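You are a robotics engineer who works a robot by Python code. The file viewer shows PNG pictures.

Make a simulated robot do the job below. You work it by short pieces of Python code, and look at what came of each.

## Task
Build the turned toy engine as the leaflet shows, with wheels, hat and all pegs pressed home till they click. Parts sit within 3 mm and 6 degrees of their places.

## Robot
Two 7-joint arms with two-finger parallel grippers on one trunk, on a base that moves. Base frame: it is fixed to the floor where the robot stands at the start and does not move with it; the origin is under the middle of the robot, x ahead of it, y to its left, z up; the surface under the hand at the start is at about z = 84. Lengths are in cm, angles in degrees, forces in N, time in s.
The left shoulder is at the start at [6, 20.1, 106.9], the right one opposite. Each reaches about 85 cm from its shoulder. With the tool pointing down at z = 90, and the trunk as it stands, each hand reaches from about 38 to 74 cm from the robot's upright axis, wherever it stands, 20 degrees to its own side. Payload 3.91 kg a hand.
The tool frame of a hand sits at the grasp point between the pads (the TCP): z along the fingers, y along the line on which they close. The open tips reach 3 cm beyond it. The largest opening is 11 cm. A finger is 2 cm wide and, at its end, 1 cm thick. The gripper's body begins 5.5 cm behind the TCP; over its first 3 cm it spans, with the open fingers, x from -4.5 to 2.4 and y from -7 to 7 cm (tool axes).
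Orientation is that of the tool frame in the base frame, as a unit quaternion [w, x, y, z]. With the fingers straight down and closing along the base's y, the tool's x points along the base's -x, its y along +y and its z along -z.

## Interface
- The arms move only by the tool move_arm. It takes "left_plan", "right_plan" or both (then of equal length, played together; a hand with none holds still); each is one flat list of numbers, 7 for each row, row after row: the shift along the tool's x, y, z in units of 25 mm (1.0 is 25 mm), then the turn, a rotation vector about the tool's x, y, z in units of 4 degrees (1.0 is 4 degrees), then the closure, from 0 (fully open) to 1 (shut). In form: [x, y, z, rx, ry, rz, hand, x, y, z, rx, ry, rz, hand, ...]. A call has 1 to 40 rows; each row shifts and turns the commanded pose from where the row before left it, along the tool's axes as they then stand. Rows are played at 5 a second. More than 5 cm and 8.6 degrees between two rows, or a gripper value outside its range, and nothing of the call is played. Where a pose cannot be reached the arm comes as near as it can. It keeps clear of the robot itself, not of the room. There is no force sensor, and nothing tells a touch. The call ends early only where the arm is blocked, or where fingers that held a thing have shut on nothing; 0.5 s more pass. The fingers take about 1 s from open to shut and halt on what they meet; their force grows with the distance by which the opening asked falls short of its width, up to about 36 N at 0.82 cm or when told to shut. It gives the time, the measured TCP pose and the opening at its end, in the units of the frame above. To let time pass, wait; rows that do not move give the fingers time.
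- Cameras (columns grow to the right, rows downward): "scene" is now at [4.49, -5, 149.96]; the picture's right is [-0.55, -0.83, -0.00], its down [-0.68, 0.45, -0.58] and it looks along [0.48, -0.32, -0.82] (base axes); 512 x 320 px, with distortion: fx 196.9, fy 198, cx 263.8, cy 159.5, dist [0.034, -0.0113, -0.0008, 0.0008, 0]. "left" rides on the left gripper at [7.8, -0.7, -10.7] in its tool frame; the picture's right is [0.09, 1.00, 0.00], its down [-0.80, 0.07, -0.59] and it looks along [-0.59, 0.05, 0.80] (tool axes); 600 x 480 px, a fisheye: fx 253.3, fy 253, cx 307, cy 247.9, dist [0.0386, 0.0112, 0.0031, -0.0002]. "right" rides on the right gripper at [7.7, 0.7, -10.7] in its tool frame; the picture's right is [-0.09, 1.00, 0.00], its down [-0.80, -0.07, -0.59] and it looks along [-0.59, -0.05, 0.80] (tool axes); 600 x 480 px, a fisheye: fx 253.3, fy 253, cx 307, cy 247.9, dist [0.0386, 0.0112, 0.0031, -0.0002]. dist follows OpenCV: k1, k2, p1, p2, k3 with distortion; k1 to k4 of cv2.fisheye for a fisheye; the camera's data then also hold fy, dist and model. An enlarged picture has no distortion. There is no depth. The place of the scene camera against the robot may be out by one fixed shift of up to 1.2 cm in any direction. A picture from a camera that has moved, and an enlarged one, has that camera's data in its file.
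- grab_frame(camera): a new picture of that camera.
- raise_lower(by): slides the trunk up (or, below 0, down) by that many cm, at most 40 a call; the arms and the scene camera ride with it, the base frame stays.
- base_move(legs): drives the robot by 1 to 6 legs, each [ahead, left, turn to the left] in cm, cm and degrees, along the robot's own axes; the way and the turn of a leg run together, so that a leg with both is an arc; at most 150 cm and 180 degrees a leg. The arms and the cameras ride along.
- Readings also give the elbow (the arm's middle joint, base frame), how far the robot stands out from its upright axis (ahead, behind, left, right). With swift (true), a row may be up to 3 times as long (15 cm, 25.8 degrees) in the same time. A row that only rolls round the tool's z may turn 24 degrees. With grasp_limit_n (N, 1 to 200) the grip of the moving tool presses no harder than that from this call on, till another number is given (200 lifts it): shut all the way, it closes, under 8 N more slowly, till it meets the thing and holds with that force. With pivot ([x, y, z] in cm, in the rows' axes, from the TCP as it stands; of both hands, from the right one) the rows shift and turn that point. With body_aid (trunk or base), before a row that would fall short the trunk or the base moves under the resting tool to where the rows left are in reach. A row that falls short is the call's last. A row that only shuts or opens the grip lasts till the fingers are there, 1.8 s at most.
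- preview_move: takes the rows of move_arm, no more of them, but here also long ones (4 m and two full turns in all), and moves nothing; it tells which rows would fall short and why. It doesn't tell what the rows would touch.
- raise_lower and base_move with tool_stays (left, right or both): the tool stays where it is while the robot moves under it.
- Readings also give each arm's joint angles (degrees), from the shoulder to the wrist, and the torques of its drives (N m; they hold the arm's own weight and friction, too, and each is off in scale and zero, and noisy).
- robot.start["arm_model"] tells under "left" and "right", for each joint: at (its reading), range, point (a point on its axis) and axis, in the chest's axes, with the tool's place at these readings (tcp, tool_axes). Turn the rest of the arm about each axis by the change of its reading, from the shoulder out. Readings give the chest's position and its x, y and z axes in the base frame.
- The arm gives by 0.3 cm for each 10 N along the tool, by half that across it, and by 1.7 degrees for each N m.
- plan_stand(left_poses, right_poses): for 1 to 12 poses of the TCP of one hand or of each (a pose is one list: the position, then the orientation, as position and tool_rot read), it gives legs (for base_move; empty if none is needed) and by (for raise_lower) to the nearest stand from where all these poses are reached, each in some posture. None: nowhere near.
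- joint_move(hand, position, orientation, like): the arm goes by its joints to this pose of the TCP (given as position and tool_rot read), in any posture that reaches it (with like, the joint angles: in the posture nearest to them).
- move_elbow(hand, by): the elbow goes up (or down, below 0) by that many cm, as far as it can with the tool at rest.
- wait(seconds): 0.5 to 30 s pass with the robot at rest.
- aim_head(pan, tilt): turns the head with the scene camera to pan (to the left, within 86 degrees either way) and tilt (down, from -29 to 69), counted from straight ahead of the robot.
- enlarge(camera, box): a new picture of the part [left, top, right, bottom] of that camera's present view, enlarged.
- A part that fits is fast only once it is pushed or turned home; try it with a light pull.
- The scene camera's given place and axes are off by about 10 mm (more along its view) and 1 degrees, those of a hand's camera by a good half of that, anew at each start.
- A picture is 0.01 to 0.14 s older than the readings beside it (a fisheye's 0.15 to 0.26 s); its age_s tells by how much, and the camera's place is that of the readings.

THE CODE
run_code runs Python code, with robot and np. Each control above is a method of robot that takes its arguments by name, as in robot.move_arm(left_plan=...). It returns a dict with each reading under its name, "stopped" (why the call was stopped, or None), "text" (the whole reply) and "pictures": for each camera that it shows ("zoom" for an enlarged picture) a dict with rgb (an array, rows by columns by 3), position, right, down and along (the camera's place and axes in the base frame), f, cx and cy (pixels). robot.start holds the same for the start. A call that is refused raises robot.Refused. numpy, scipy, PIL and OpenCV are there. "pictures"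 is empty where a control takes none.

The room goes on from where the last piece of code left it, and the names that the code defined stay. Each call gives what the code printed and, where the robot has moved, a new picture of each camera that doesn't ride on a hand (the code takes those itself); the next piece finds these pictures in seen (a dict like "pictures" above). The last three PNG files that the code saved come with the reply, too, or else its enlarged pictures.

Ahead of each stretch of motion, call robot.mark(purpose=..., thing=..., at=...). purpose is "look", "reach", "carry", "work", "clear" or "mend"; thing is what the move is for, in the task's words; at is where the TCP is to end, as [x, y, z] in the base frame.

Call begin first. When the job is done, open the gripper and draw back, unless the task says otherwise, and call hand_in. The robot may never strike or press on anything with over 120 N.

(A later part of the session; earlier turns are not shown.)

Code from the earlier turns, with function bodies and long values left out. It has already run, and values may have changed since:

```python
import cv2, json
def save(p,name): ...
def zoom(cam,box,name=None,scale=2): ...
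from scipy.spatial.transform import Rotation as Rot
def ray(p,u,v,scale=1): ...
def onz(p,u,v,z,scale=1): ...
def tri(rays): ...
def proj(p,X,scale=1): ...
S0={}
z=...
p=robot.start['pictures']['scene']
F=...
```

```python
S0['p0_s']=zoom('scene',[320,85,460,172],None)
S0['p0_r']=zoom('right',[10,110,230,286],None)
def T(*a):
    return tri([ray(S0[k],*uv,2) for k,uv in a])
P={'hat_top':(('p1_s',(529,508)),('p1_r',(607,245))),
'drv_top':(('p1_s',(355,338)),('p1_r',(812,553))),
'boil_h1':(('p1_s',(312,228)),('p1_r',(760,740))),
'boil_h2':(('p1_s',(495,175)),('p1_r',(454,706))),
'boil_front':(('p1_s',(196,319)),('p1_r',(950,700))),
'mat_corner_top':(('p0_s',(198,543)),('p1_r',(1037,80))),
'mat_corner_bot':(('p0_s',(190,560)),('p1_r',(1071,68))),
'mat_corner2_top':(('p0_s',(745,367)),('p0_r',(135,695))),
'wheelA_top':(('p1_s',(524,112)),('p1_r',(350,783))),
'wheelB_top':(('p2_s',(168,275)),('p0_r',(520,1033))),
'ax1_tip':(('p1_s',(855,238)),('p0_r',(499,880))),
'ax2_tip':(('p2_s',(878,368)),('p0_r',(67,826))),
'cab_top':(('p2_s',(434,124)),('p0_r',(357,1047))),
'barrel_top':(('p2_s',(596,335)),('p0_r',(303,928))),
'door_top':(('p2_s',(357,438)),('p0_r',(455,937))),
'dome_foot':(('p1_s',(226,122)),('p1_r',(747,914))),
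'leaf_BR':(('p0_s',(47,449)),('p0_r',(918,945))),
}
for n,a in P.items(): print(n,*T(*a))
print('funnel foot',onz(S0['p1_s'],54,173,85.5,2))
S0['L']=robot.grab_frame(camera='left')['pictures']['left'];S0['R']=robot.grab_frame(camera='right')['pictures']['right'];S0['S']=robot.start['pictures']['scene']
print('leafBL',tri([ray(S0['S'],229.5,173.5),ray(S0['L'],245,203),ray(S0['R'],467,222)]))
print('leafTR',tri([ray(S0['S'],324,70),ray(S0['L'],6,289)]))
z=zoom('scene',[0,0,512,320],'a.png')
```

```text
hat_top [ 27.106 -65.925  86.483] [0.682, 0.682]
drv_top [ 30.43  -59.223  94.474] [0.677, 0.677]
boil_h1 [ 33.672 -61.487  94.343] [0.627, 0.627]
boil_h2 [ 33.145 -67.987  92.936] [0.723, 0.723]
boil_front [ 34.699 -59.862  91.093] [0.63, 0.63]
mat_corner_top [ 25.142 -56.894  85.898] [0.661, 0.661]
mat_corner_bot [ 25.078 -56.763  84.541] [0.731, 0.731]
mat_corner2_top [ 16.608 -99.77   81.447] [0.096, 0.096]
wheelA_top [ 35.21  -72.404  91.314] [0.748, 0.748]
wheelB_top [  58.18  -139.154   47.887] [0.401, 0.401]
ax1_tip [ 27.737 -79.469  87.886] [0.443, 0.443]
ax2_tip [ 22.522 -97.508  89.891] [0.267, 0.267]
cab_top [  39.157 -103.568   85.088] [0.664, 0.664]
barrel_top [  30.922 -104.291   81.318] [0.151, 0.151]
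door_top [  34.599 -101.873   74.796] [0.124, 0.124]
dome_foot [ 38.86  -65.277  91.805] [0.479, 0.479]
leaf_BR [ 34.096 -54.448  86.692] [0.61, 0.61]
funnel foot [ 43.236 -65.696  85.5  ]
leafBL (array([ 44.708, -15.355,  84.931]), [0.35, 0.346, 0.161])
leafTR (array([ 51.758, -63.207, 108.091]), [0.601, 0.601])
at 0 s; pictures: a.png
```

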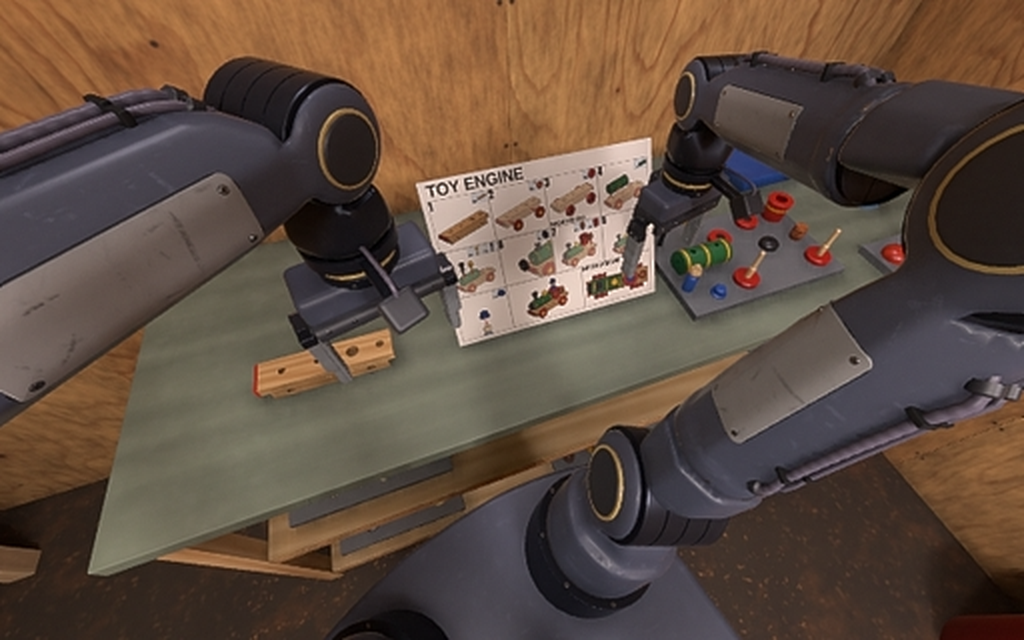

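```python
import time
th=np.radians(-14.0); U=np.array([np.cos(th),np.sin(th),0]); V=np.array([-np.sin(th),np.cos(th),0]); Z=np.array([0,0,1.])
TM=np.stack([U,V,Z],1)
def W(u,v,z): return TM@np.array([u,v,z],float)
def t_(X): return np.array(X)@TM
p=S0['p0_s']
for n,uv,h in [('ax1',(390,395),86.8),('ax2',(651,313),86.8),('hat',(288,438),87.2),('drv',(167,437),85.5),('door',(463,280),86),('barrel',(563,250),85.5),('cab',(474,170),85.5),('wA',(287,251),86.8),('wB',(386,186),86.8),('funnel',(64,281),85.5),('bh1',(186,305),90),('bh2',(274,281),90),('matNL',(198,543),85.5),('matNR',(745,367),85.5),('matFar',(280,170),85.5),('mat2',(805,286),85.5)]:
    print(n,t_(onz(p,*uv,h,2)))
print('dome',t_(onz(S0['p1_s'],226,122,85.5,2)))
p=S0['S']
for uv in [(43,288),(200,233),(300,198),(370,175)]: print('edge',t_(onz(p,*uv,84)))
for uv in [(70,75),(200,90),(400,150),(510,212)]: print('edgeL',t_(onz(S0['L'],*uv,84)))
for uv in [(60,80),(200,68),(400,92),(590,175)]: print('edgeR',t_(onz(S0['R'],*uv,84)))
for uv in [(441,229),(508,296),(475,312)]: print('floor',t_(onz(p,*uv,0)))
for k,uv in [('L',(270,80)),('L',(375,85)),('L',(320,86)),('R',(365,80)),('R',(470,85))]: print('base',onz(S0[k],*uv,10),onz(S0[k],*uv,30))
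S0['fR1']=zoom('right',[135,195,255,315],'a.png')
S0['fR2']=zoom('right',[385,185,505,305],'b.png')
S0['hand_s']=zoom('scene',[115,85,255,200],'c.png')
```

```text
ax1 [ 42.524 -65.029  86.8  ]
ax2 [ 42.748 -83.707  86.8  ]
hat [ 41.538 -57.344  87.2  ]
drv [ 44.869 -52.356  85.5  ]
door [ 49.307 -75.887  86.   ]
barrel [ 49.748 -84.111  85.5  ]
cab [ 57.833 -83.811  85.5  ]
wA [ 54.449 -66.427  86.8  ]
wB [ 57.389 -75.891  86.8  ]
funnel [ 57.794 -53.175  85.5  ]
bh1 [ 50.158 -55.271  90.   ]
bh2 [ 50.125 -61.093  90.   ]
matNL [ 37.898 -49.888  85.5  ]
matNR [ 38.135 -87.382  85.5  ]
matFar [ 62.09  -71.784  85.5  ]
mat2 [ 42.196 -95.955  85.5  ]
dome [ 58.016 -59.165  85.5  ]
edge [29.004 52.864 84.   ]
edge [29.099  9.82  84.   ]
edge [ 29.253 -25.939  84.   ]
edge [ 29.001 -55.39   84.   ]
edgeL [ 29.623 -45.244  84.   ]
edgeL [ 28.89  -16.258  84.   ]
edgeL [27.915 19.521 84.   ]
edgeL [28.296 52.662 84.   ]
edgeR [ 30.647 -76.769  84.   ]
edgeR [ 30.73  -50.425  84.   ]
edgeR [ 30.105 -23.187  84.   ]
edgeR [29.452 25.648 84.   ]
floor [   3.469 -140.788    0.   ]
floor [ -41.477 -146.546    0.   ]
floor [ -40.384 -120.279    0.   ]
base [ 21.969 -20.855  10.   ] [ 22.122 -18.21   30.   ]
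base [19.18  24.261 10.   ] [19.808 19.224 30.   ]
base [23.058  0.616 10.   ] [23.026 -0.395 30.   ]
base [ 21.697 -18.837  10.   ] [ 21.78  -23.116  30.   ]
base [21.048 29.653 10.   ] [21.248 16.571 30.   ]
at 0 s; pictures: a.png, b.png, c.png
```

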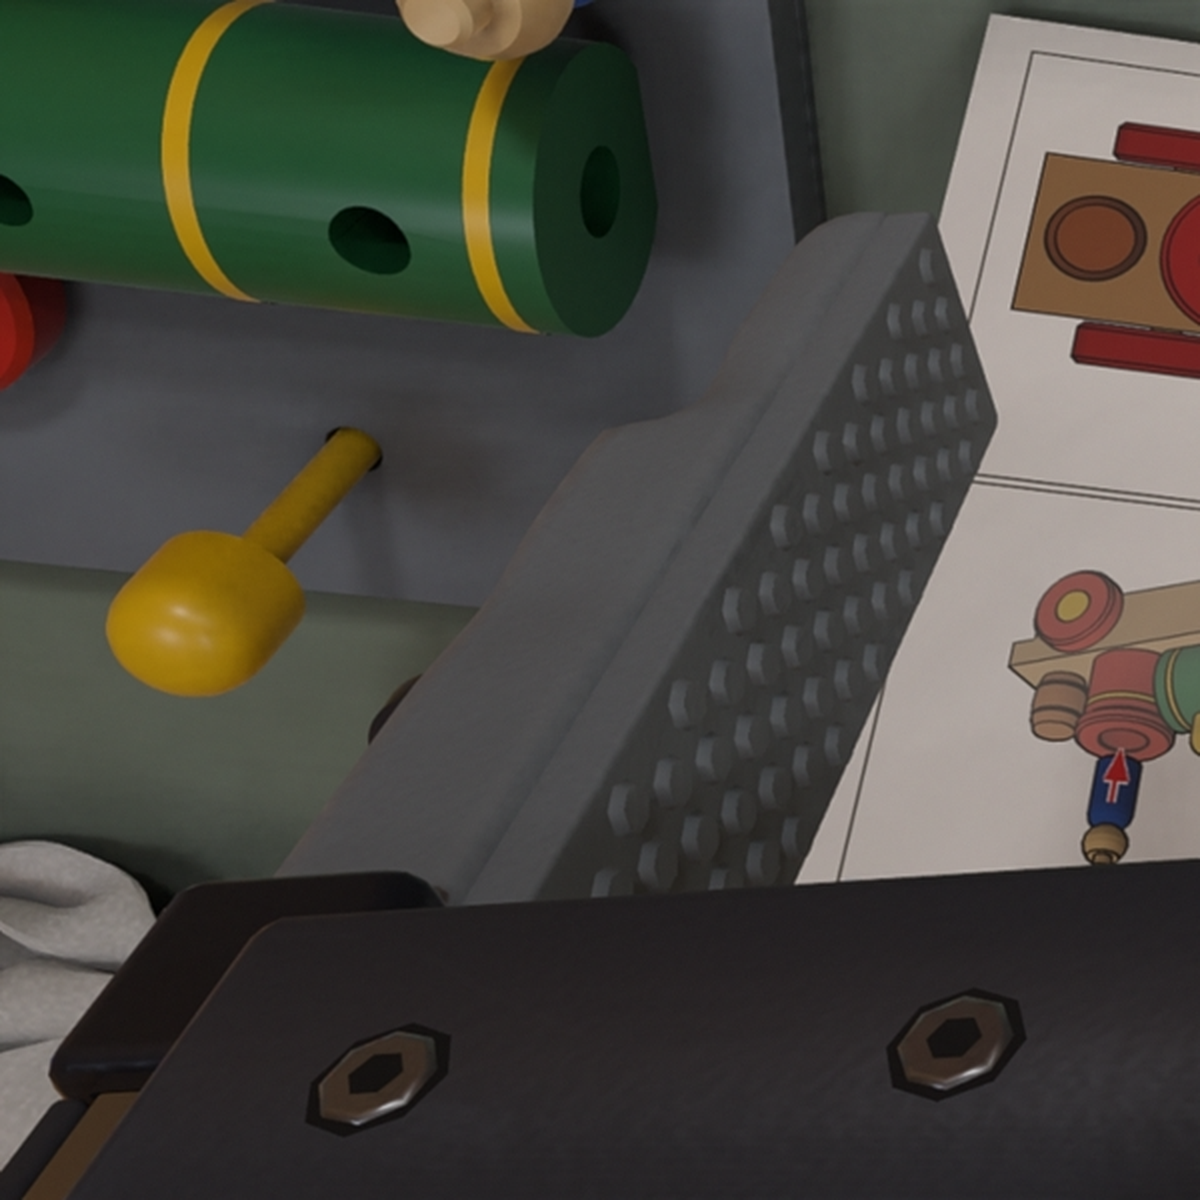

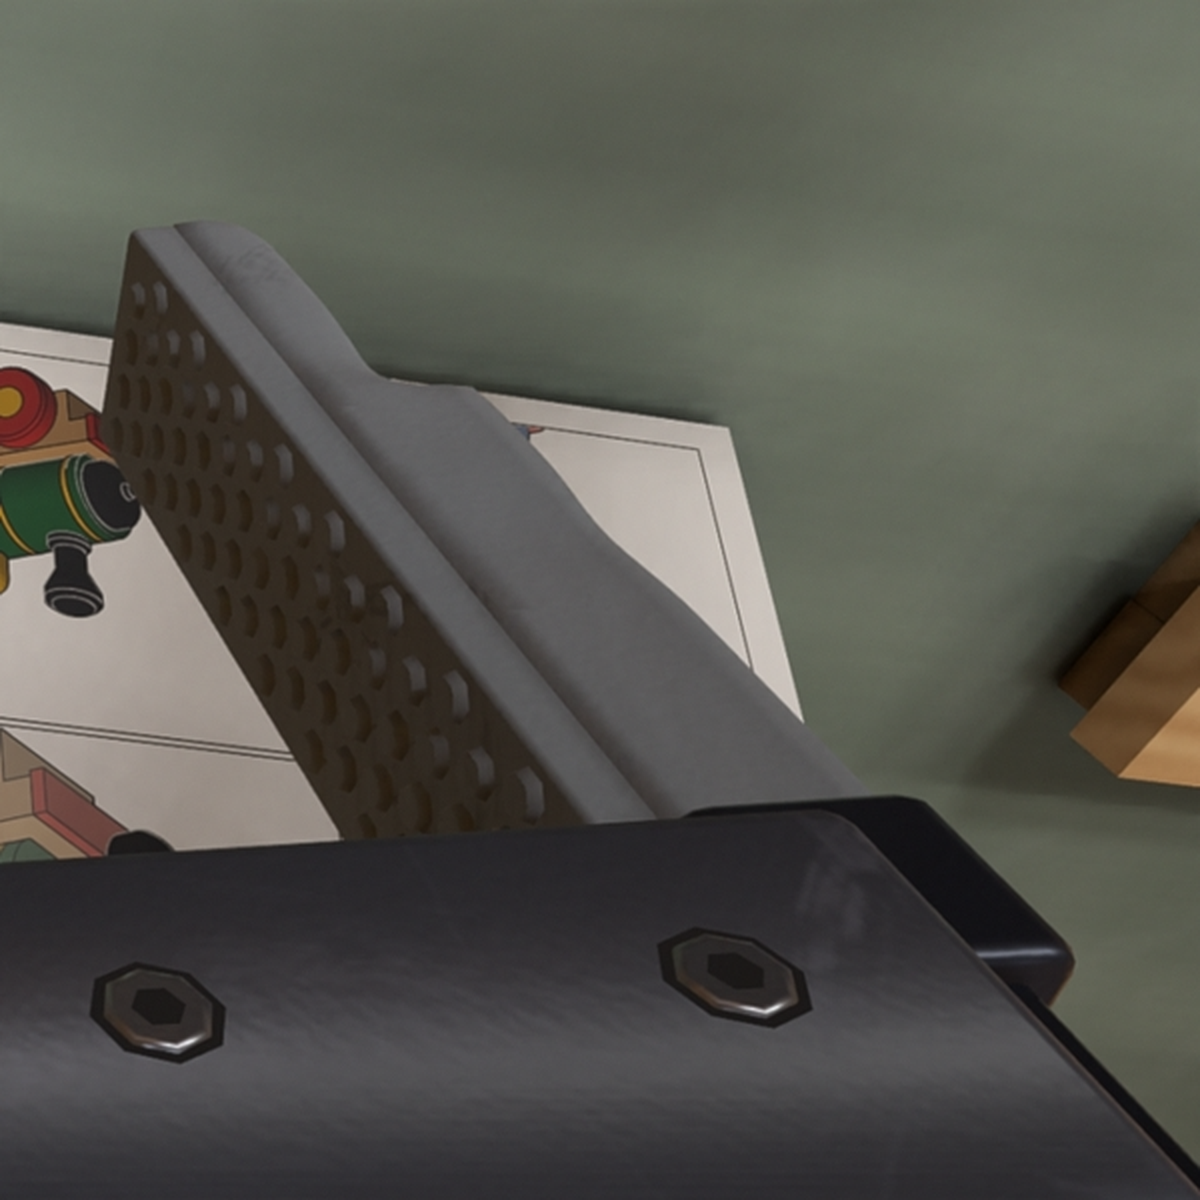

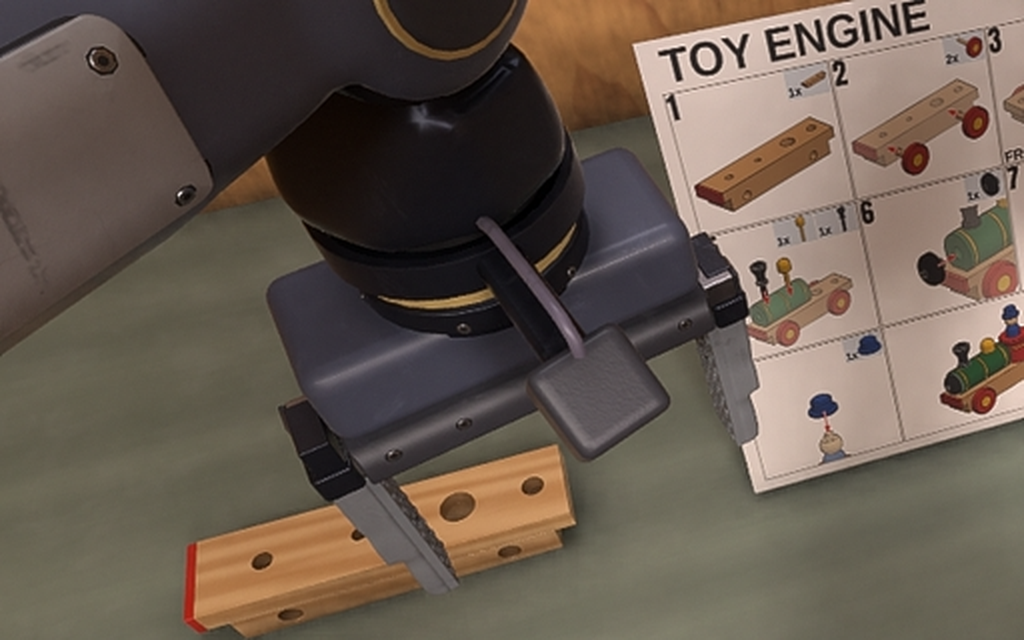

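```python
def q2R(q): return Rot.from_quat([q[1],q[2],q[3],q[0]]).as_matrix()
def R2q(R): q=Rot.from_matrix(R).as_quat(); return [q[3],q[0],q[1],q[2]]
st=robot.start
def pose(st,h): return np.array(st[h+'_position'],float),q2R(st[h+'_tool_rot'])
pR,RR=pose(st,'right')
def toolray(p,uv,P,R):
    o,d=ray(p,*uv,2); return R.T@(o-P),R.T@d
for k,uv,y in [('fR1',(931,212),-5.51),('fR1',(998,420),-5.51),('fR2',(131,231),5.51),('fR2',(100,430),5.51),('fR1',(535,902),-5.51),('fR1',(795,884),-5.51),('fR2',(590,824),5.51),('fR2',(343,840),5.51)]:
    o,d=toolray(S0[k],uv,pR,RR); print(k,uv,o+d*(y-o[1])/d[1], o+d*(3-o[2])/d[2])
for k,uv in [('fR1',(377,1073)),('fR1',(954,1038)),('fR2',(159,1006)),('fR2',(736,970))]:
    o,d=toolray(S0[k],uv,pR,RR); print(k,uv,o+d*(2.4-o[0])/d[0])
for k,uv in [('fR2',(245,226)),('fR2',(372,373)),('fR2',(475,388)),('fR2',(605,535)),('fR2',(868,797))]:
    o,d=toolray(S0[k],uv,pR,RR); print(k,uv,o+d*(1-o[0])/d[0])
S0['fL1']=zoom('left',[115,185,235,305],'a.png')
S0['fL2']=zoom('left',[360,200,480,320],'b.png')
r=robot.grab_frame(camera='left'); print(r.keys(), r['text'])
print(repr(r['pictures']['left']['right'].tolist()),r['pictures']['left']['position'].tolist())
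```

```text
fR1 (931, 212) [ 0.612 -5.51   3.83 ] [ 1.012 -5.157  3.   ]
fR1 (998, 420) [-1.394 -5.51   3.828] [-0.88  -5.158  3.   ]
fR2 (131, 231) [1.388 5.51  2.238] [1.02  5.795 3.   ]
fR2 (100, 430) [-0.363  5.51   2.248] [-0.827  5.791  3.   ]
fR1 (535, 902) [ 0.528 -5.51  -3.579] [ -6.029 -11.213   3.   ]
fR1 (795, 884) [-1.472 -5.51  -1.554] [-6.002 -8.584  3.   ]
fR2 (590, 824) [ 1.484  5.51  -4.486] [-5.916 11.341  3.   ]
fR2 (343, 840) [-0.347  5.51  -2.64 ] [-5.926  8.898  3.   ]
fR1 (377, 1073) [ 2.4   -4.096 -6.236]
fR1 (954, 1038) [ 2.4   -2.062 -6.227]
fR2 (159, 1006) [ 2.4    2.88  -6.202]
fR2 (736, 970) [ 2.4    4.906 -6.189]
fR2 (245, 226) [1.    6.687 2.969]
fR2 (372, 373) [1.    6.681 0.524]
fR2 (475, 388) [1.    7.241 0.223]
fR2 (605, 535) [ 1.     7.188 -1.573]
fR2 (868, 797) [ 1.     7.261 -3.928]
dict_keys(['stopped', 'text', 'taken', 'pictures']) taken
[-0.0888, 0.996, 0.003] [22.87, -5.32, 127.45]
at 0 s; pictures: a.png, b.png
```

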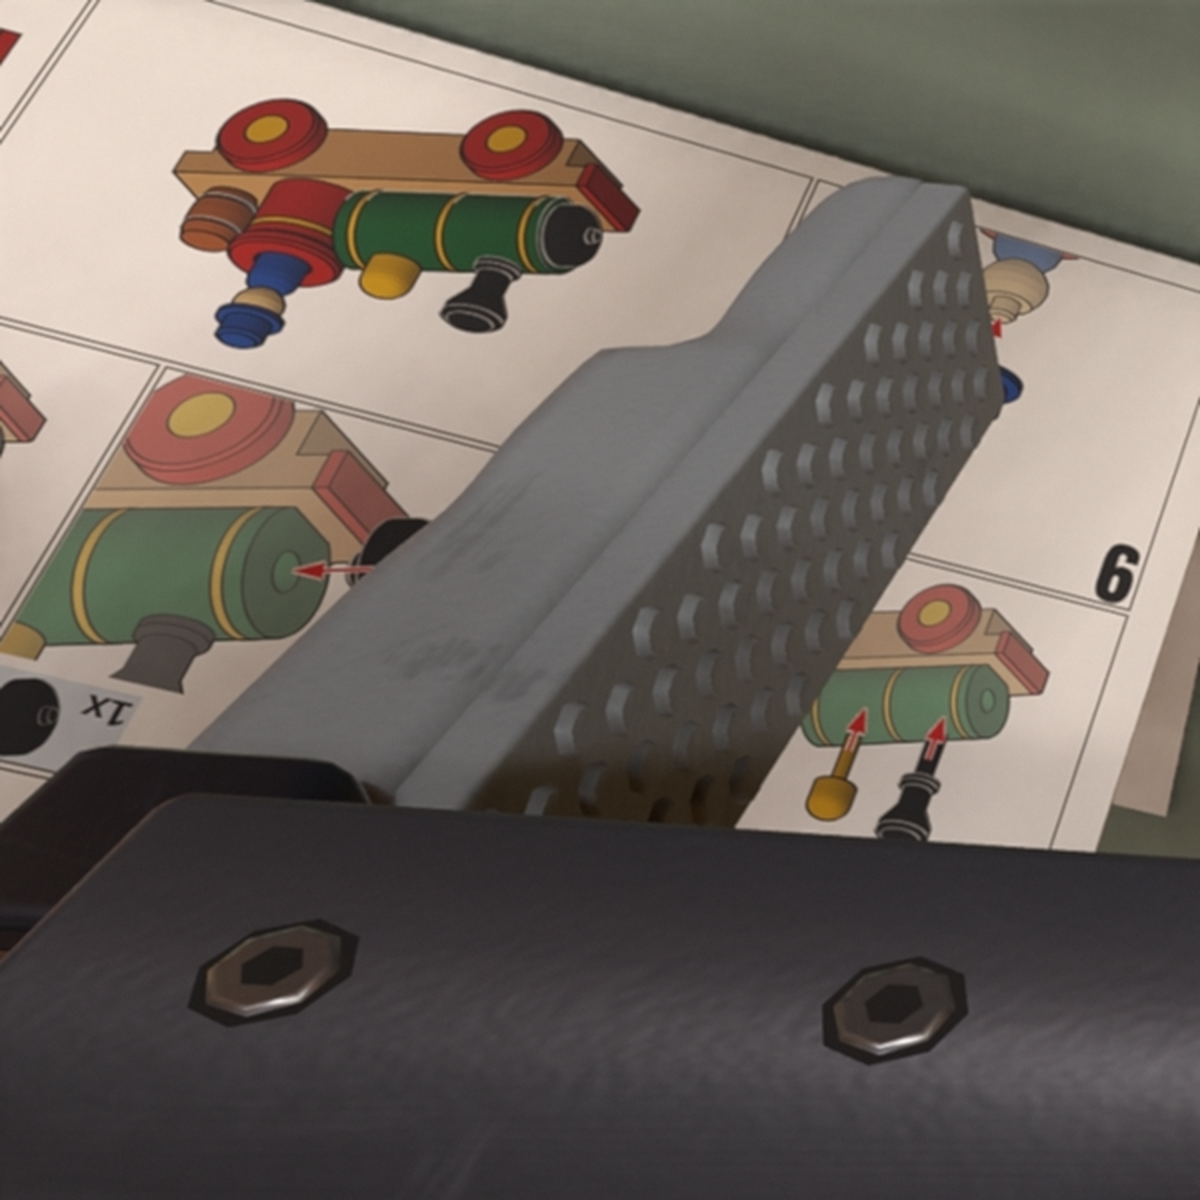

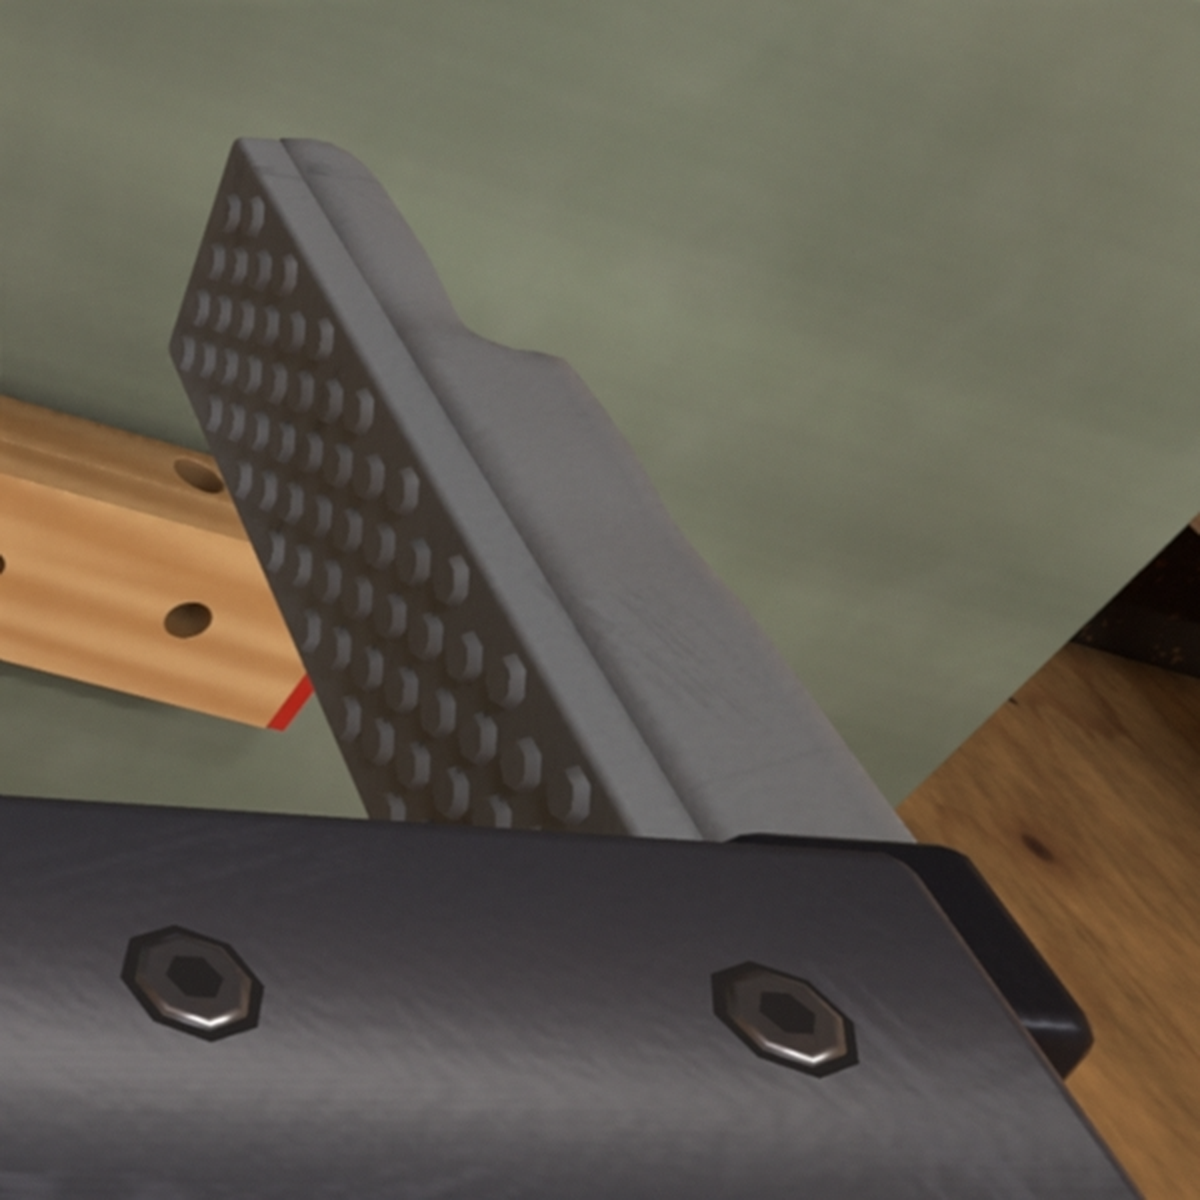

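```python
lib=r'''
import numpy as np, cv2, copy, pickle
from PIL import Image
from scipy.spatial.transform import Rotation as Rot
from scipy.optimize import least_squares
from scipy.ndimage import map_coordinates
def rv(v): return Rot.from_rotvec(v).as_matrix()
def orth(M):
    u,s,vt=np.linalg.svd(M); return u@vt
def camR(p): return orth(np.stack([p['right'],p['down'],p['along']],1))
def corrected(p):
    q=dict(p); c=CAL[p['cam']]; R=p['R0']
    q['position']=p['p0']+R@c[:3]; R=R@rv(c[3:6])
    q['right'],q['down'],q['along']=R.T
    return q
def tag(p,cam):
    p=dict(p); p['cam']=cam; p['R0']=camR(p); p['p0']=np.array(p['position'],float); return corrected(p)
def frame(cam,name=None):
    p=tag(robot.grab_frame(camera=cam)['pictures'][cam],cam)
    if name: show(p,name,2 if cam=='scene' else 1)
    return p
def show(z,name,scale=2,pts=None,lines=None):
    im=Image.fromarray(z['rgb']); im=np.array(im.resize((im.width*scale,im.height*scale),Image.LANCZOS))
    if lines is not None:
        for L in lines:
            for u in proj(z,L,scale):
                if abs(u).max()<5000: cv2.circle(im,(int(round(u[0]*16)),int(round(u[1]*16))),16,(0,255,255),-1,cv2.LINE_AA,4)
    if pts is not None:
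        for u in proj(z,pts,scale):
            if abs(u).max()<5000: cv2.drawMarker(im,(int(round(u[0])),int(round(u[1]))),(255,0,255),cv2.MARKER_CROSS,14,1)
    Image.fromarray(im).save(name)
def zoom(cam,box,name=None,scale=2):
    z=tag(robot.enlarge(camera=cam,box=[int(round(b)) for b in box])['pictures']['zoom'],cam)
    if name: show(z,name,scale)
    return z
def zat(cam,X,w=100,name=None,fr=None):
    fr=fr or frame(cam); u,v=proj(fr,X).mean(0); H,Wd=fr['rgb'].shape[:2]
    h=w*0.625 if cam=='scene' else w
    u=np.clip(u,w/2,Wd-w/2); v=np.clip(v,h/2,H-h/2)
    return zoom(cam,[u-w/2,v-h/2,u+w/2,v+h/2],name)
RES=0.04
def leafgrid(LP):
    o,a,b=LP; jj,ii=np.meshgrid(np.arange(1200),np.arange(900))
    return o+(jj[...,None]*RES-3)*a+((899-ii)[...,None]*RES-3)*b
def leafpt(LP,uv):
    o,a,b=LP; uv=np.atleast_2d(uv); return o+(uv[:,:1]*RES-3)*a+((899-uv[:,1:])*RES-3)*b
def mosaic(cam,LP):
    fr=frame(cam); G=leafgrid(LP); H,Wd=fr['rgb'].shape[:2]
    g=G[::25,::25].reshape(-1,3); d=g-fr['position']; ok=(d@fr['along'])/np.linalg.norm(d,axis=1)>np.cos(np.radians(58))
    out=np.zeros((900,1200,3),np.uint8)
    if ok.sum()<5: return fr,out
    uv=proj(fr,g[ok]); tw,thh=(64,40) if cam=='scene' else (120,120)
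    uv=uv[(uv[:,0]>=0)&(uv[:,0]<Wd)&(uv[:,1]>=0)&(uv[:,1]<(H if cam=='scene' else 359))]
    tiles=set((int(u//tw),int(v//thh)) for u,v in uv); best=np.zeros((900,1200))
    for i,j in tiles:
        try: z=zoom(cam,[i*tw,j*thh,min((i+1)*tw,Wd),min((j+1)*thh,H)])
        except Exception as e: continue
        P=proj(z,G.reshape(-1,3)).reshape(900,1200,2).astype(np.float32); h,w=z['rgb'].shape[:2]
        m=(P[...,0]>1)&(P[...,0]<w-2)&(P[...,1]>1)&(P[...,1]<h-2)&(z['f']>best)&((G-z['position'])@z['along']>1)
        im=cv2.remap(z['rgb'],P[...,0],P[...,1],cv2.INTER_CUBIC); out[m]=im[m]; best[m]=z['f']
    return fr,out
def gray(im): return cv2.cvtColor(im,cv2.COLOR_RGB2GRAY)
def leaf_obs(cam,LP,name=None):
    fr,im=mosaic(cam,LP); g=gray(im)
    if name: Image.fromarray(im).save(name)
    sift=cv2.SIFT_create(); k1,d1=sift.detectAndCompute(REF,None); k2,d2=sift.detectAndCompute(g,None)
    if d2 is None or len(k2)<10: return fr,{}
    m=[a for a,b in cv2.BFMatcher().knnMatch(d1,d2,k=2) if a.distance<0.8*b.distance]
    A=np.float32([k1[x.queryIdx].pt for x in m]);B=np.float32([k2[x.trainIdx].pt for x in m]); ok=np.linalg.norm(A-B,axis=1)<110
    if ok.sum()<10: return fr,{}
    Hm,inl=cv2.findHomography(A[ok],B[ok],cv2.RANSAC,2.0)
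    if Hm is None or inl.sum()<10: return fr,{}
    w=cv2.warpPerspective(g,Hm,(1200,900),flags=cv2.INTER_CUBIC|cv2.WARP_INVERSE_MAP)
    w=cv2.GaussianBlur(w.astype(np.float32),(0,0),1.5); rf=cv2.GaussianBlur(REF.astype(np.float32),(0,0),1.2); obs={}
    for n,(x,y) in enumerate(FEAT):
        c=cv2.matchTemplate(w[y-22:y+23,x-22:x+23],rf[y-17:y+18,x-17:x+18],cv2.TM_CCOEFF_NORMED)
        i,j=np.unravel_index(c.argmax(),c.shape)
        if c.max()<0.94 or min(i,j)==0 or max(i,j)==10: continue
        gx=(c[i,j+1]-c[i,j-1])/2; gy=(c[i+1,j]-c[i-1,j])/2
        Hs=np.array([[c[i,j+1]+c[i,j-1]-2*c[i,j],0],[0,c[i+1,j]+c[i-1,j]-2*c[i,j]]]); Hs[0,1]=Hs[1,0]=(c[i+1,j+1]+c[i-1,j-1]-c[i+1,j-1]-c[i-1,j+1])/4
        s=-np.linalg.solve(Hs,[gx,gy])
        if abs(s).max()>1: continue
        uv=cv2.perspectiveTransform(np.array([[[x+j-5+s[0],y+i-5+s[1]]]],float),Hm)[0]
        d=camR(fr).T@(leafpt(LP,uv)[0]-fr['position']); obs['lf%d'%n]=d/np.linalg.norm(d)
    return fr,obs
def cdir(p,uv,scale=2):
    o,d=ray(p,*uv,scale); d=camR(p).T@d; return d/np.linalg.norm(d)
'''
CAL={c:np.zeros(6) for c in ['left','right','scene']}
exec(lib)
BL=np.array([44.7,-15.4,84.5]); a=-V; b=np.array([51.758,-63.207,108.091])-BL; b-=a*(a@b); print(np.linalg.norm(b)); b/=np.linalg.norm(b); print(t_(b))
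LP=(BL,a,b)
t0=time.time(); fr,im=mosaic('scene',LP); print(time.time()-t0); Image.fromarray(im).save('a.png'); REF=gray(im); REFRGB=im; REFfr=fr
```

```text
29.926698164277514
[0.615 0.    0.788]
4.339612007141113
at 0 s; pictures: a.png
```

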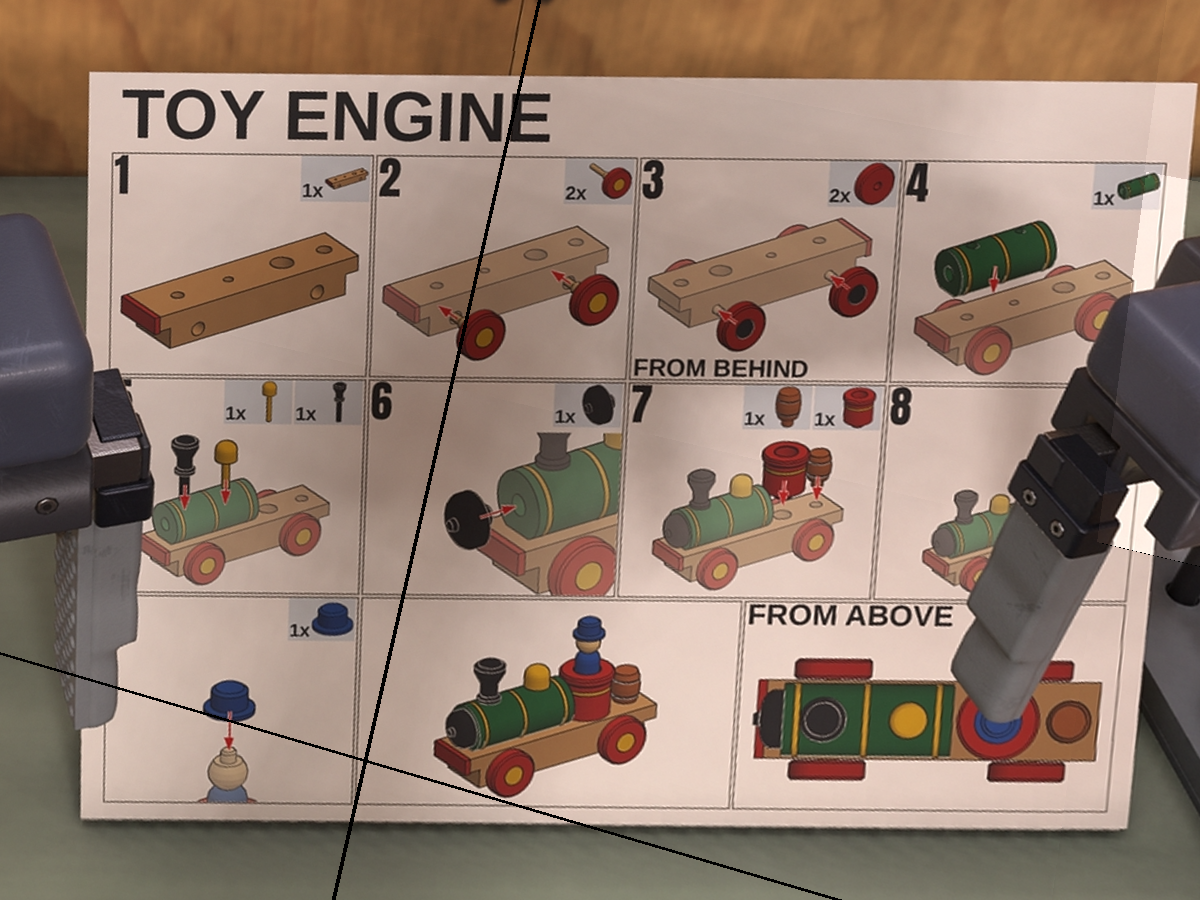

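```python
lib=lib.replace("[i*tw,j*thh,min((i+1)*tw,Wd),min((j+1)*thh,H)]","[max(i*tw-2,0),max(j*thh-2,0),min((i+1)*tw+2,Wd),min((j+1)*thh+2,H)]"); exec(lib)
REFfr,im=mosaic('scene',LP); REF=gray(im)
mask=np.zeros_like(REF); cv2.fillPoly(mask,[np.array([(108,92),(1130,100),(1130,250),(1070,330),(990,460),(930,670),(985,745),(1050,750),(1070,660),(1110,660),(1108,810),(100,802),(160,640),(175,480),(145,370),(108,345)])],255)
FEAT=cv2.goodFeaturesToTrack(cv2.GaussianBlur(REF,(0,0),1.2),220,0.02,22,mask=mask,blockSize=15).reshape(-1,2).astype(int); print(len(FEAT))
d=(leafpt(LP,FEAT)-REFfr['position'])@camR(REFfr); REFD=d/np.linalg.norm(d,axis=1)[:,None]
SHOTS=[dict(cam='scene',R0=REFfr['R0'],p0=REFfr['p0'],obs={},grp=0)]
for c in ['left','right']:
    fr,obs=leaf_obs(c,LP); print(c,len(obs)); SHOTS.append(dict(cam=c,R0=fr['R0'],p0=fr['p0'],obs=obs,grp=0))
for k in S0: S0[k]=tag(S0[k],'scene' if abs(S0[k]['position'][2]-150)<1 else 'left' if S0[k]['position'][1]>-20 else 'right')
for n,v in F.items():
    for i,(k,uv) in enumerate(zip(['ch_s','ch_l','ch_r'],v)):
        if uv: SHOTS[i]['obs']['c0_'+n]=cdir(S0[k],uv)
MOUNT={}
for h,k in [('left','L'),('right','R')]:
    P_,R_=pose(robot.start,h); MOUNT[h]=(R_.T@(S0[k]['p0']-P_),R_.T@S0[k]['R0']); print(MOUNT[h][0],MOUNT[h][1].T.round(4).tolist())
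# gripper features: (hand, kind, sx, sy, opening, dir)
GF=[]
for h,k,sy,t1,t2,s1,s2 in [('right','fR1',-1,(932,210),(999,421),(954,1038),(377,1073)),('right','fR2',1,(130,229),(99,430),(159,1006),(736,970)),('left','fL1',-1,(968,183),(1003,401),(894,1003),(272,966)),('left','fL2',1,(236,136),(168,351),(195,976),(787,1013))]:
    GF+=[(h,'tip',1,sy,11.0,cdir(S0[k],t1)),(h,'tip',-1,sy,11.0,cdir(S0[k],t2)),(h,'s1',0,sy,0,cdir(S0[k],s1)),(h,'s2',0,sy,0,cdir(S0[k],s2))]
ba_src=r'''
def BA(verbose=True,apply=True):
    from scipy.sparse import lil_matrix
    names=sorted({n for s in SHOTS for n in s['obs'] if not n.startswith('lf')}); names=[n for n in names if sum(n in s['obs'] for s in SHOTS)>1]
    ni={n:i for i,n in enumerate(names)}; ns=len(SHOTS); ng=max(s['grp'] for s in SHOTS)+1
    X0=[]
    for n in names:
        rs=[]
        for s in SHOTS:
            if n in s['obs']:
                c=CAL[s['cam']]; rs.append((s['p0']+s['R0']@c[:3],s['R0']@rv(c[3:])@s['obs'][n]))
        X0.append(tri(rs)[0])
    nrm=np.cross(LP[1],LP[2]); ctr=leafpt(LP,[600,450])[0]
    x0=np.concatenate([CAL['left'],CAL['right'],CAL['scene'],[0.95,3,2.4,2.5,4.5,-6.2,0],np.zeros(3),np.zeros(3*ng),np.zeros(6*ns),np.ravel(X0)])
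    pre=[]
    for s in SHOTS:
        lf=[n for n in s['obs'] if n.startswith('lf')]; ot=[n for n in s['obs'] if n in ni]
        pre.append(([int(n[2:]) for n in lf],[ni[n] for n in ot],np.array([s['obs'][n] for n in lf+ot]).reshape(-1,3)))
    o_s=28+3*ng
    def unpack(x): return dict(left=x[:6],right=x[6:12],scene=x[12:18]),x[18:25],x[25:28],x[28:o_s].reshape(-1,3),x[o_s:o_s+6*ns].reshape(-1,6),x[o_s+6*ns:].reshape(-1,3)
    def res(x,parts=False):
        C,g,pl,G,E,X=unpack(x); out=[]; poses=[]
        for s,e in zip(SHOTS,E):
            R=rv(e[3:])@s['R0']; p=s['p0']+e[:3]
            if s['cam']!='scene': p=p+13.2*(s['R0'][:,2]-R[:,2])
            gg=G[s['grp']]; Rg=rv([0,0,gg[2]]); p=Rg@(p-ctr)+ctr+[gg[0],gg[1],0]; R=Rg@R
            c=C[s['cam']]; poses.append((p+R@c[:3],R@rv(c[3:])))
        n=nrm+pl[0]*LP[1]+pl[1]*LP[2]; p,R=poses[0]; D=REFD@R.T; LF=p+D*(((ctr-p)@n+pl[2])/(D@n))[:,None]
        for (p,R),(li,oi,D) in zip(poses,pre):
            Y=(np.concatenate([LF[li],X[oi]])-p)@R; Y/=np.linalg.norm(Y,axis=1)[:,None]; out.append(((Y-D)/0.0005).ravel())
        r=[]
        for h,kind,sx,sy,op,d in GF:
            P=np.array([sx*g[0],sy*(op/2+g[6]),g[1]]) if kind=='tip' else np.array([g[2],sy*(g[3] if kind=='s1' else g[4]),g[5]])
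            t,R=MOUNT[h]; c=C[h]; y=(P-t-R@c[:3])@(R@rv(c[3:])); r.append((y/np.linalg.norm(y)-d)/(0.001 if kind=='tip' else 0.0007))
        out.append(np.ravel(r))
        pr=[C['left']/([.5]*3+[.012]*3),C['right']/([.5]*3+[.012]*3),C['scene']/([1.]*3+[.02]*3),[(g[1]-3)/0.05,(g[0]-.97)/0.1,(g[2]-2.4)/0.3,g[6]/0.03],(E/([SIG[0]]*3+[SIG[1]]*3)).ravel(),(G[-1]/[1e-3,1e-3,1e-5]),(G[:-1]/[1,1,.02]).ravel()]
        if parts: return out,LF,n
        return np.concatenate(out+[np.concatenate(pr)])
    sol=least_squares(res,x0,loss='soft_l1',f_scale=2.0,x_scale='jac',max_nfev=30)
    C,g,pl,G,E,X=unpack(sol.x); out,LF,n=res(sol.x,True); sd=np.sqrt(np.diag(np.linalg.pinv(sol.jac.T@sol.jac,rcond=1e-18)))
    if verbose:
        for i,c in enumerate(C): print(c,C[c][:3],np.degrees(C[c][3:]),'sd',sd[6*i:6*i+3],np.degrees(sd[6*i+3:6*i+6]))
        print('grip',g,'rms',np.sqrt(np.mean(out[-1]**2)).round(2),'G',G.round(4).tolist())
        for i,(s,e,o) in enumerate(zip(SHOTS,E,out)): print(i,s['cam'],len(o)//3,'rms',round(float(np.sqrt(np.mean(o**2))),2) if len(o) else 0,e[:3],np.degrees(e[3:]))
    if apply:
        for c in C: CAL[c]=C[c].copy()
    return dict(zip(names,X)),LF,n
'''
exec(ba_src); SIG=[0.03,0.0012]
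PTS,LF,n=BA()
for k,v in PTS.items(): print(k,t_(v))
print(t_(n/np.linalg.norm(n)))
```

```text
220
left 94
right 65
[  7.61   -0.584 -10.816] [[0.0908, 0.9959, -0.0008], [-0.8004, 0.0725, -0.5951], [-0.5926, 0.0547, 0.8037]]
[  7.63    0.666 -10.704] [[-0.0869, 0.9962, 0.0011], [-0.8019, -0.0693, -0.5934], [-0.5911, -0.0525, 0.8049]]
left [0.532 0.123 0.321] [-0.199 -0.16  -0.068] sd [0.013 0.097 0.092] [0.342 0.06  0.042]
right [-0.46   0.197 -0.025] [0.367 0.467 0.1  ] sd [0.018 0.101 0.094] [0.357 0.068 0.045]
scene [-0.957  0.681  0.145] [ 0.472 -0.164 -0.611] sd [0.128 0.264 0.108] [0.303 0.155 0.15 ]
grip [ 0.96   2.996  2.362  2.452  4.467 -6.353  0.005] rms 0.48 G [[-0.0, 0.0, 0.0]]
0 scene 12 rms 0.65 [-0.001  0.001 -0.001] [-0.007 -0.012  0.003]
1 left 105 rms 0.58 [ 0.036 -0.003  0.01 ] [-0.042 -0.09   0.05 ]
2 right 78 rms 0.3 [-0.035  0.002 -0.009] [0.019 0.084 0.067]
c0_axF [47.785 26.633 85.037]
c0_axR [47.972 13.08  84.966]
c0_botFrontNear [47.746 29.737 83.835]
c0_botRearNear [48.003  9.894 83.848]
c0_frontFar [53.251 31.607 87.588]
c0_frontNear [47.785 31.549 87.589]
c0_h1 [50.566 27.178 87.559]
c0_h2 [50.637 21.395 87.552]
c0_h3 [50.706 15.307 87.543]
c0_h4 [50.775 10.508 87.54 ]
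c0_rearFar [53.594  8.578 87.544]
c0_rearNear [48.003  8.492 87.543]
c0_rearNearLow [47.944  8.492 86.066]
[-0.866 -0.002  0.5  ]
at 0 s; pictures: 068_zoom.png, 069_zoom.png, 070_zoom.png
```

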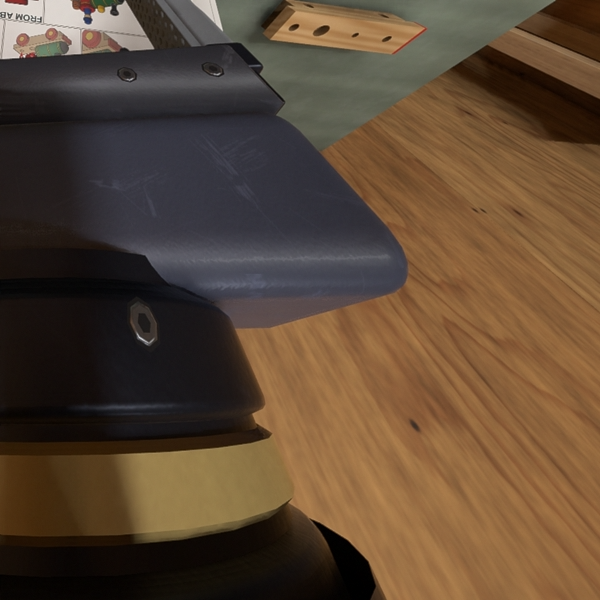

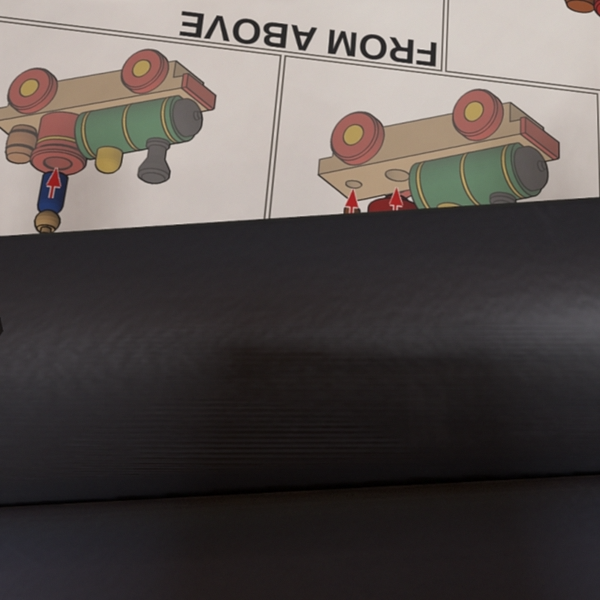

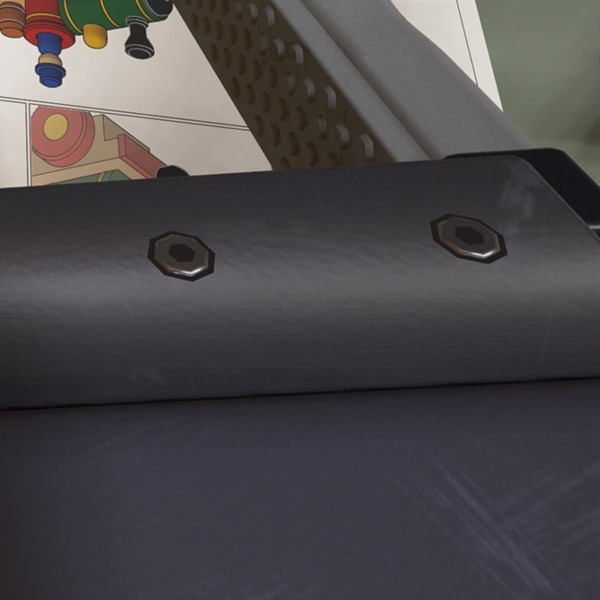

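```python
nn=n/np.linalg.norm(n); 
fr=corrected(REFfr)
def refpt(uv):
    d=((leafpt(LP0,uv)[0]-REFfr['p0'])@REFfr['R0'])@camR(fr).T; return fr['position']+d*((LF[0]-fr['position'])@nn)/(d@nn)
LP0=LP
cs=[refpt(uv) for uv in [(81,820),(1127,827),(1196,85),(89,72)]]
for c in cs: print(t_(c))
a=cs[1]-cs[0]; a/=np.linalg.norm(a); LP=(cs[0],a,np.cross(nn,a))
mot=r'''
def Rzx(z,x):
    z=np.array(z,float); z/=np.linalg.norm(z); x=np.array(x,float); x=x-z*(x@z); x/=np.linalg.norm(x); return np.stack([x,np.cross(z,x),z],1)
def rot(ax,deg): ax=np.array(ax,float); return rv(ax/np.linalg.norm(ax)*np.radians(deg))
def lg(R): return Rot.from_matrix(R).as_rotvec()
def mul(A,B): return A[0]+A[1]@B[0],A[1]@B[1]
def inv(A): return -A[1].T@A[0],A[1].T
def torows(start,seq):
    p,R=start[:2]; out=[]
    for q,Q,op in seq:
        out+=list(R.T@(q-p)/2.5)+list(np.degrees(lg(R.T@Q))/4)+[float(np.clip(1-op/11,0,1))]; p,R=q,Q
    return [float(x) for x in out]
def traj(start,wps,v=3.6,w=7.5,n=None,smooth=3):
    # wps: (pos,R,opening[,speed]); returns rows' poses on a corner-rounded, eased path
    from scipy.spatial.transform import Slerp
    pts=[start]+list(wps); T=[0]
    for a,b in zip(pts[:-1],pts[1:]):
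        vv=b[3] if len(b)>3 else v
        T.append(T[-1]+max(np.linalg.norm(b[0]-a[0])/vv,np.degrees(np.linalg.norm(lg(a[1].T@b[1])))/w,1e-3))
    T=np.array(T); N=int(np.ceil(T[-1]+smooth-1e-6)) if n is None else n
    T*=max(N-smooth,1e-3)/T[-1]; P=np.array([p[0] for p in pts]); O=np.array([p[2] for p in pts],float); sl=Slerp(T,Rot.from_matrix([p[1] for p in pts])); out=[]
    for i in range(1,N+1):
        ts=np.clip(np.linspace(i-smooth,i,13),0,T[-1])
        out.append((np.array([np.interp(ts,T,P[:,k]).mean() for k in range(3)]),sl(ts).mean().as_matrix(),float(np.interp(ts[-1],T,O))))
    out[-1]=tuple(pts[-1][:3]); return out
def plan(left=None,right=None,**kw):
    W_={h:w for h,w in (('left',left),('right',right)) if w}
    N=max(len(traj(CMD[h],w,**kw)) for h,w in W_.items()); kw=dict(kw,n=N)
    return {h:traj(CMD[h],w,**kw) for h,w in W_.items()}
def report(r,hs=('left','right')):
    for h in hs:
        p,R=pose(r,h); print(h,'at',t_(p),'err(uvz)',t_(p-CMD[h][0]),'rot',t_(np.degrees(lg(R@CMD[h][1].T))),'open',r[h+'_opening'],'j',r[h+'_joint angles'])
    if r['stopped']: print('STOPPED',r['stopped'])
def play(seqs,quiet=False,**opt):
    global ST
    N=len(next(iter(seqs.values())))
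    for i in range(0,N,40):
        r=robot.move_arm(**{h+'_plan':torows(CMD[h],s[i:i+40]) for h,s in seqs.items()},**opt); ST=r; LOG.append(({h:s[i:i+40][-1] for h,s in seqs.items()},{k:v for k,v in r.items() if k!='pictures'}))
        for h,s in seqs.items(): CMD[h]=s[i:i+40][-1]
        if r['stopped']: print(r['text']); report(r,seqs); raise RuntimeError('stopped')
    if not quiet: report(r,seqs)
    return r
def go(left=None,right=None,opt={},quiet=False,**kw): return play(plan(left,right,**kw),quiet=quiet,**opt)
def grip(h,op,n=1,**opt): return play({h:[(CMD[h][0],CMD[h][1],op)]*n},**opt)
def prev(left=None,right=None):
    r=robot.preview_move(**{h+'_plan':torows(CMD[h],[x[:3] for x in w]) for h,w in (('left',left),('right',right)) if w}); print(r['text'])
def mark(purpose,thing,at): robot.mark(purpose=purpose,thing=thing,at=[round(float(x),1) for x in at])
'''
exec(mot); LOG=[]; ST=robot.start
CMD={h:pose(ST,h)+(11.0,) for h in ['left','right']}
# chassis frame: origin on the deck midway between the axles; axes f,l,up
f=PTS['c0_h1']-PTS['c0_h4']; f[2]=0; f/=np.linalg.norm(f)
o=PTS['c0_h2']+f*(((PTS['c0_axF']+PTS['c0_axR'])/2-PTS['c0_h2'])@f); CH0=(o,Rzx(Z,f))
for k,v in PTS.items(): print(k,CH0[1].T@(v-o))
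s,c=np.sin(np.radians(22)),np.cos(np.radians(22))
GL1=(np.array([-3.9,0,0.15]),Rzx([s,0,-c],[-1,0,0]))
GR1=(np.array([0.3,-2.4,-1.85]),Rzx([0,1,0],[-1,0,0]))
GL2=(np.array([-1.7,0,0.1]),Rzx([s,0,-c],[1,0,0]))
GR2=(np.array([2.2,-2.4,-1.85]),Rzx([0,1,0],[-1,0,0]))
def back(G,d): return G[0]-G[1][:,2]*d,G[1]
ST0=(-4.5,-43.0)
def rel(u,v,z): return np.array([u-ST0[0],v-ST0[1],z])
H1=(rel(39,-43,104),rot([1,0,0],-50))
H2=(rel(39,-42,102),rot(Z,-50)@rot([1,0,0],-35))
pk=mul(CH0,GL1)
Rd=lambda x:Rzx([0,0,-1],x)
Ls=[back(pk,8)+(8,),pk+(8,),(pk[0]+Z*10,pk[1],5.5),mul(H1,GL1)+(5.5,),mul(H1,GL1)+(5.5,),mul(H1,GL1)+(5.5,),mul(H1,back(GL1,8))+(8,),mul(H2,back(GL2,10))+(8,),mul(H2,back(GL2,10))+(8,),mul(H2,GL2)+(8,)]
Rs=[CMD['right']]*3+[(rel(42.6,-65,90),Rd([-1,0,0]),6),mul(H1,back(GR1,8))+(6,),mul(H1,GR1)+(6,),mul(H1,GR1)+(3.7,),(rel(43,-77,95),Rd([0,1,0]),3.7),mul(H2,GR2)+(3.7,),mul(H2,GR2)+(3.7,)]
prev(Ls,Rs)
```

```text
[47.641 -3.291 84.172]
[ 47.833 -45.2    84.326]
[ 62.75  -45.216 110.127]
[ 62.689  -3.24  110.201]
c0_axF [ 6.777  2.787 -2.515]
c0_axR [-6.777  2.769 -2.586]
c0_botFrontNear [ 9.881  2.786 -3.717]
c0_botRearNear [-9.964  2.778 -3.704]
c0_frontFar [11.682 -2.742  0.035]
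c0_frontNear [11.693  2.724  0.037]
c0_h1 [ 7.287 -0.001  0.007]
c0_h2 [ 1.504 -0.     0.   ]
c0_h3 [-4.585  0.007 -0.009]
c0_h4 [-9.384 -0.001 -0.012]
c0_rearFar [-11.349  -2.796  -0.008]
c0_rearNear [-11.365   2.796  -0.009]
c0_rearNearLow [-11.365   2.855  -1.486]
every row is in reach
at 0 s; pictures: scene
```

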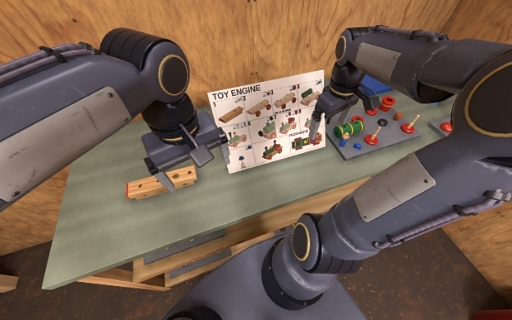

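```python
prev([mul(H1,GL1)+(5.5,)],[mul(H1,(np.array([-3.9,2.4,1.85]),GR1[1]))+(6,)])
EN=(rel(38,-26,89.0),rot(Z,-90))
s6,c6=np.sin(np.radians(60)),np.cos(np.radians(60))
GL3=(np.array([-12.6,0,0.8]),Rzx([s6,0,-c6],[1,0,0]))
L2=Ls+[mul(H2,GL2)+(5.5,),mul(EN,GL2)+(5.5,),mul(EN,back(GL2,6))+(8,)]+[mul(EN,GL3)+(5.5,)]*9
dz=rot([1,0,0],70)
R2=Rs+[mul(H2,back(GR2,8))+(6,),(rel(45,-62,102),Rd([0,1,0]),7),(rel(50,-58,90),Rd([0,1,0]),7),(rel(50,-58,100),Rd([0,1,0]),5),(rel(42,-48,102),Rd([-1,0,0]),5),(rel(38,-30.5,93),Rd([0,-1,0]),5),(rel(58,-84,90),Rd([0,-1,0]),5),(rel(38,-50,100),Rd([0,-1,0]),5),(rel(38,-40,92),dz@Rd([0,-1,0]),4),(rel(38,-45,105),Rd([0,-1,0]),5),(rel(38,-16.6,103),Rd([0,-1,0]),3),(rel(38,-16.6,93.3),Rd([0,-1,0]),3)]
print(len(L2),len(R2)); prev(L2,R2)
```

```text
every row is in reach
22 22
every row is in reach
at 0 s; pictures: scene
```

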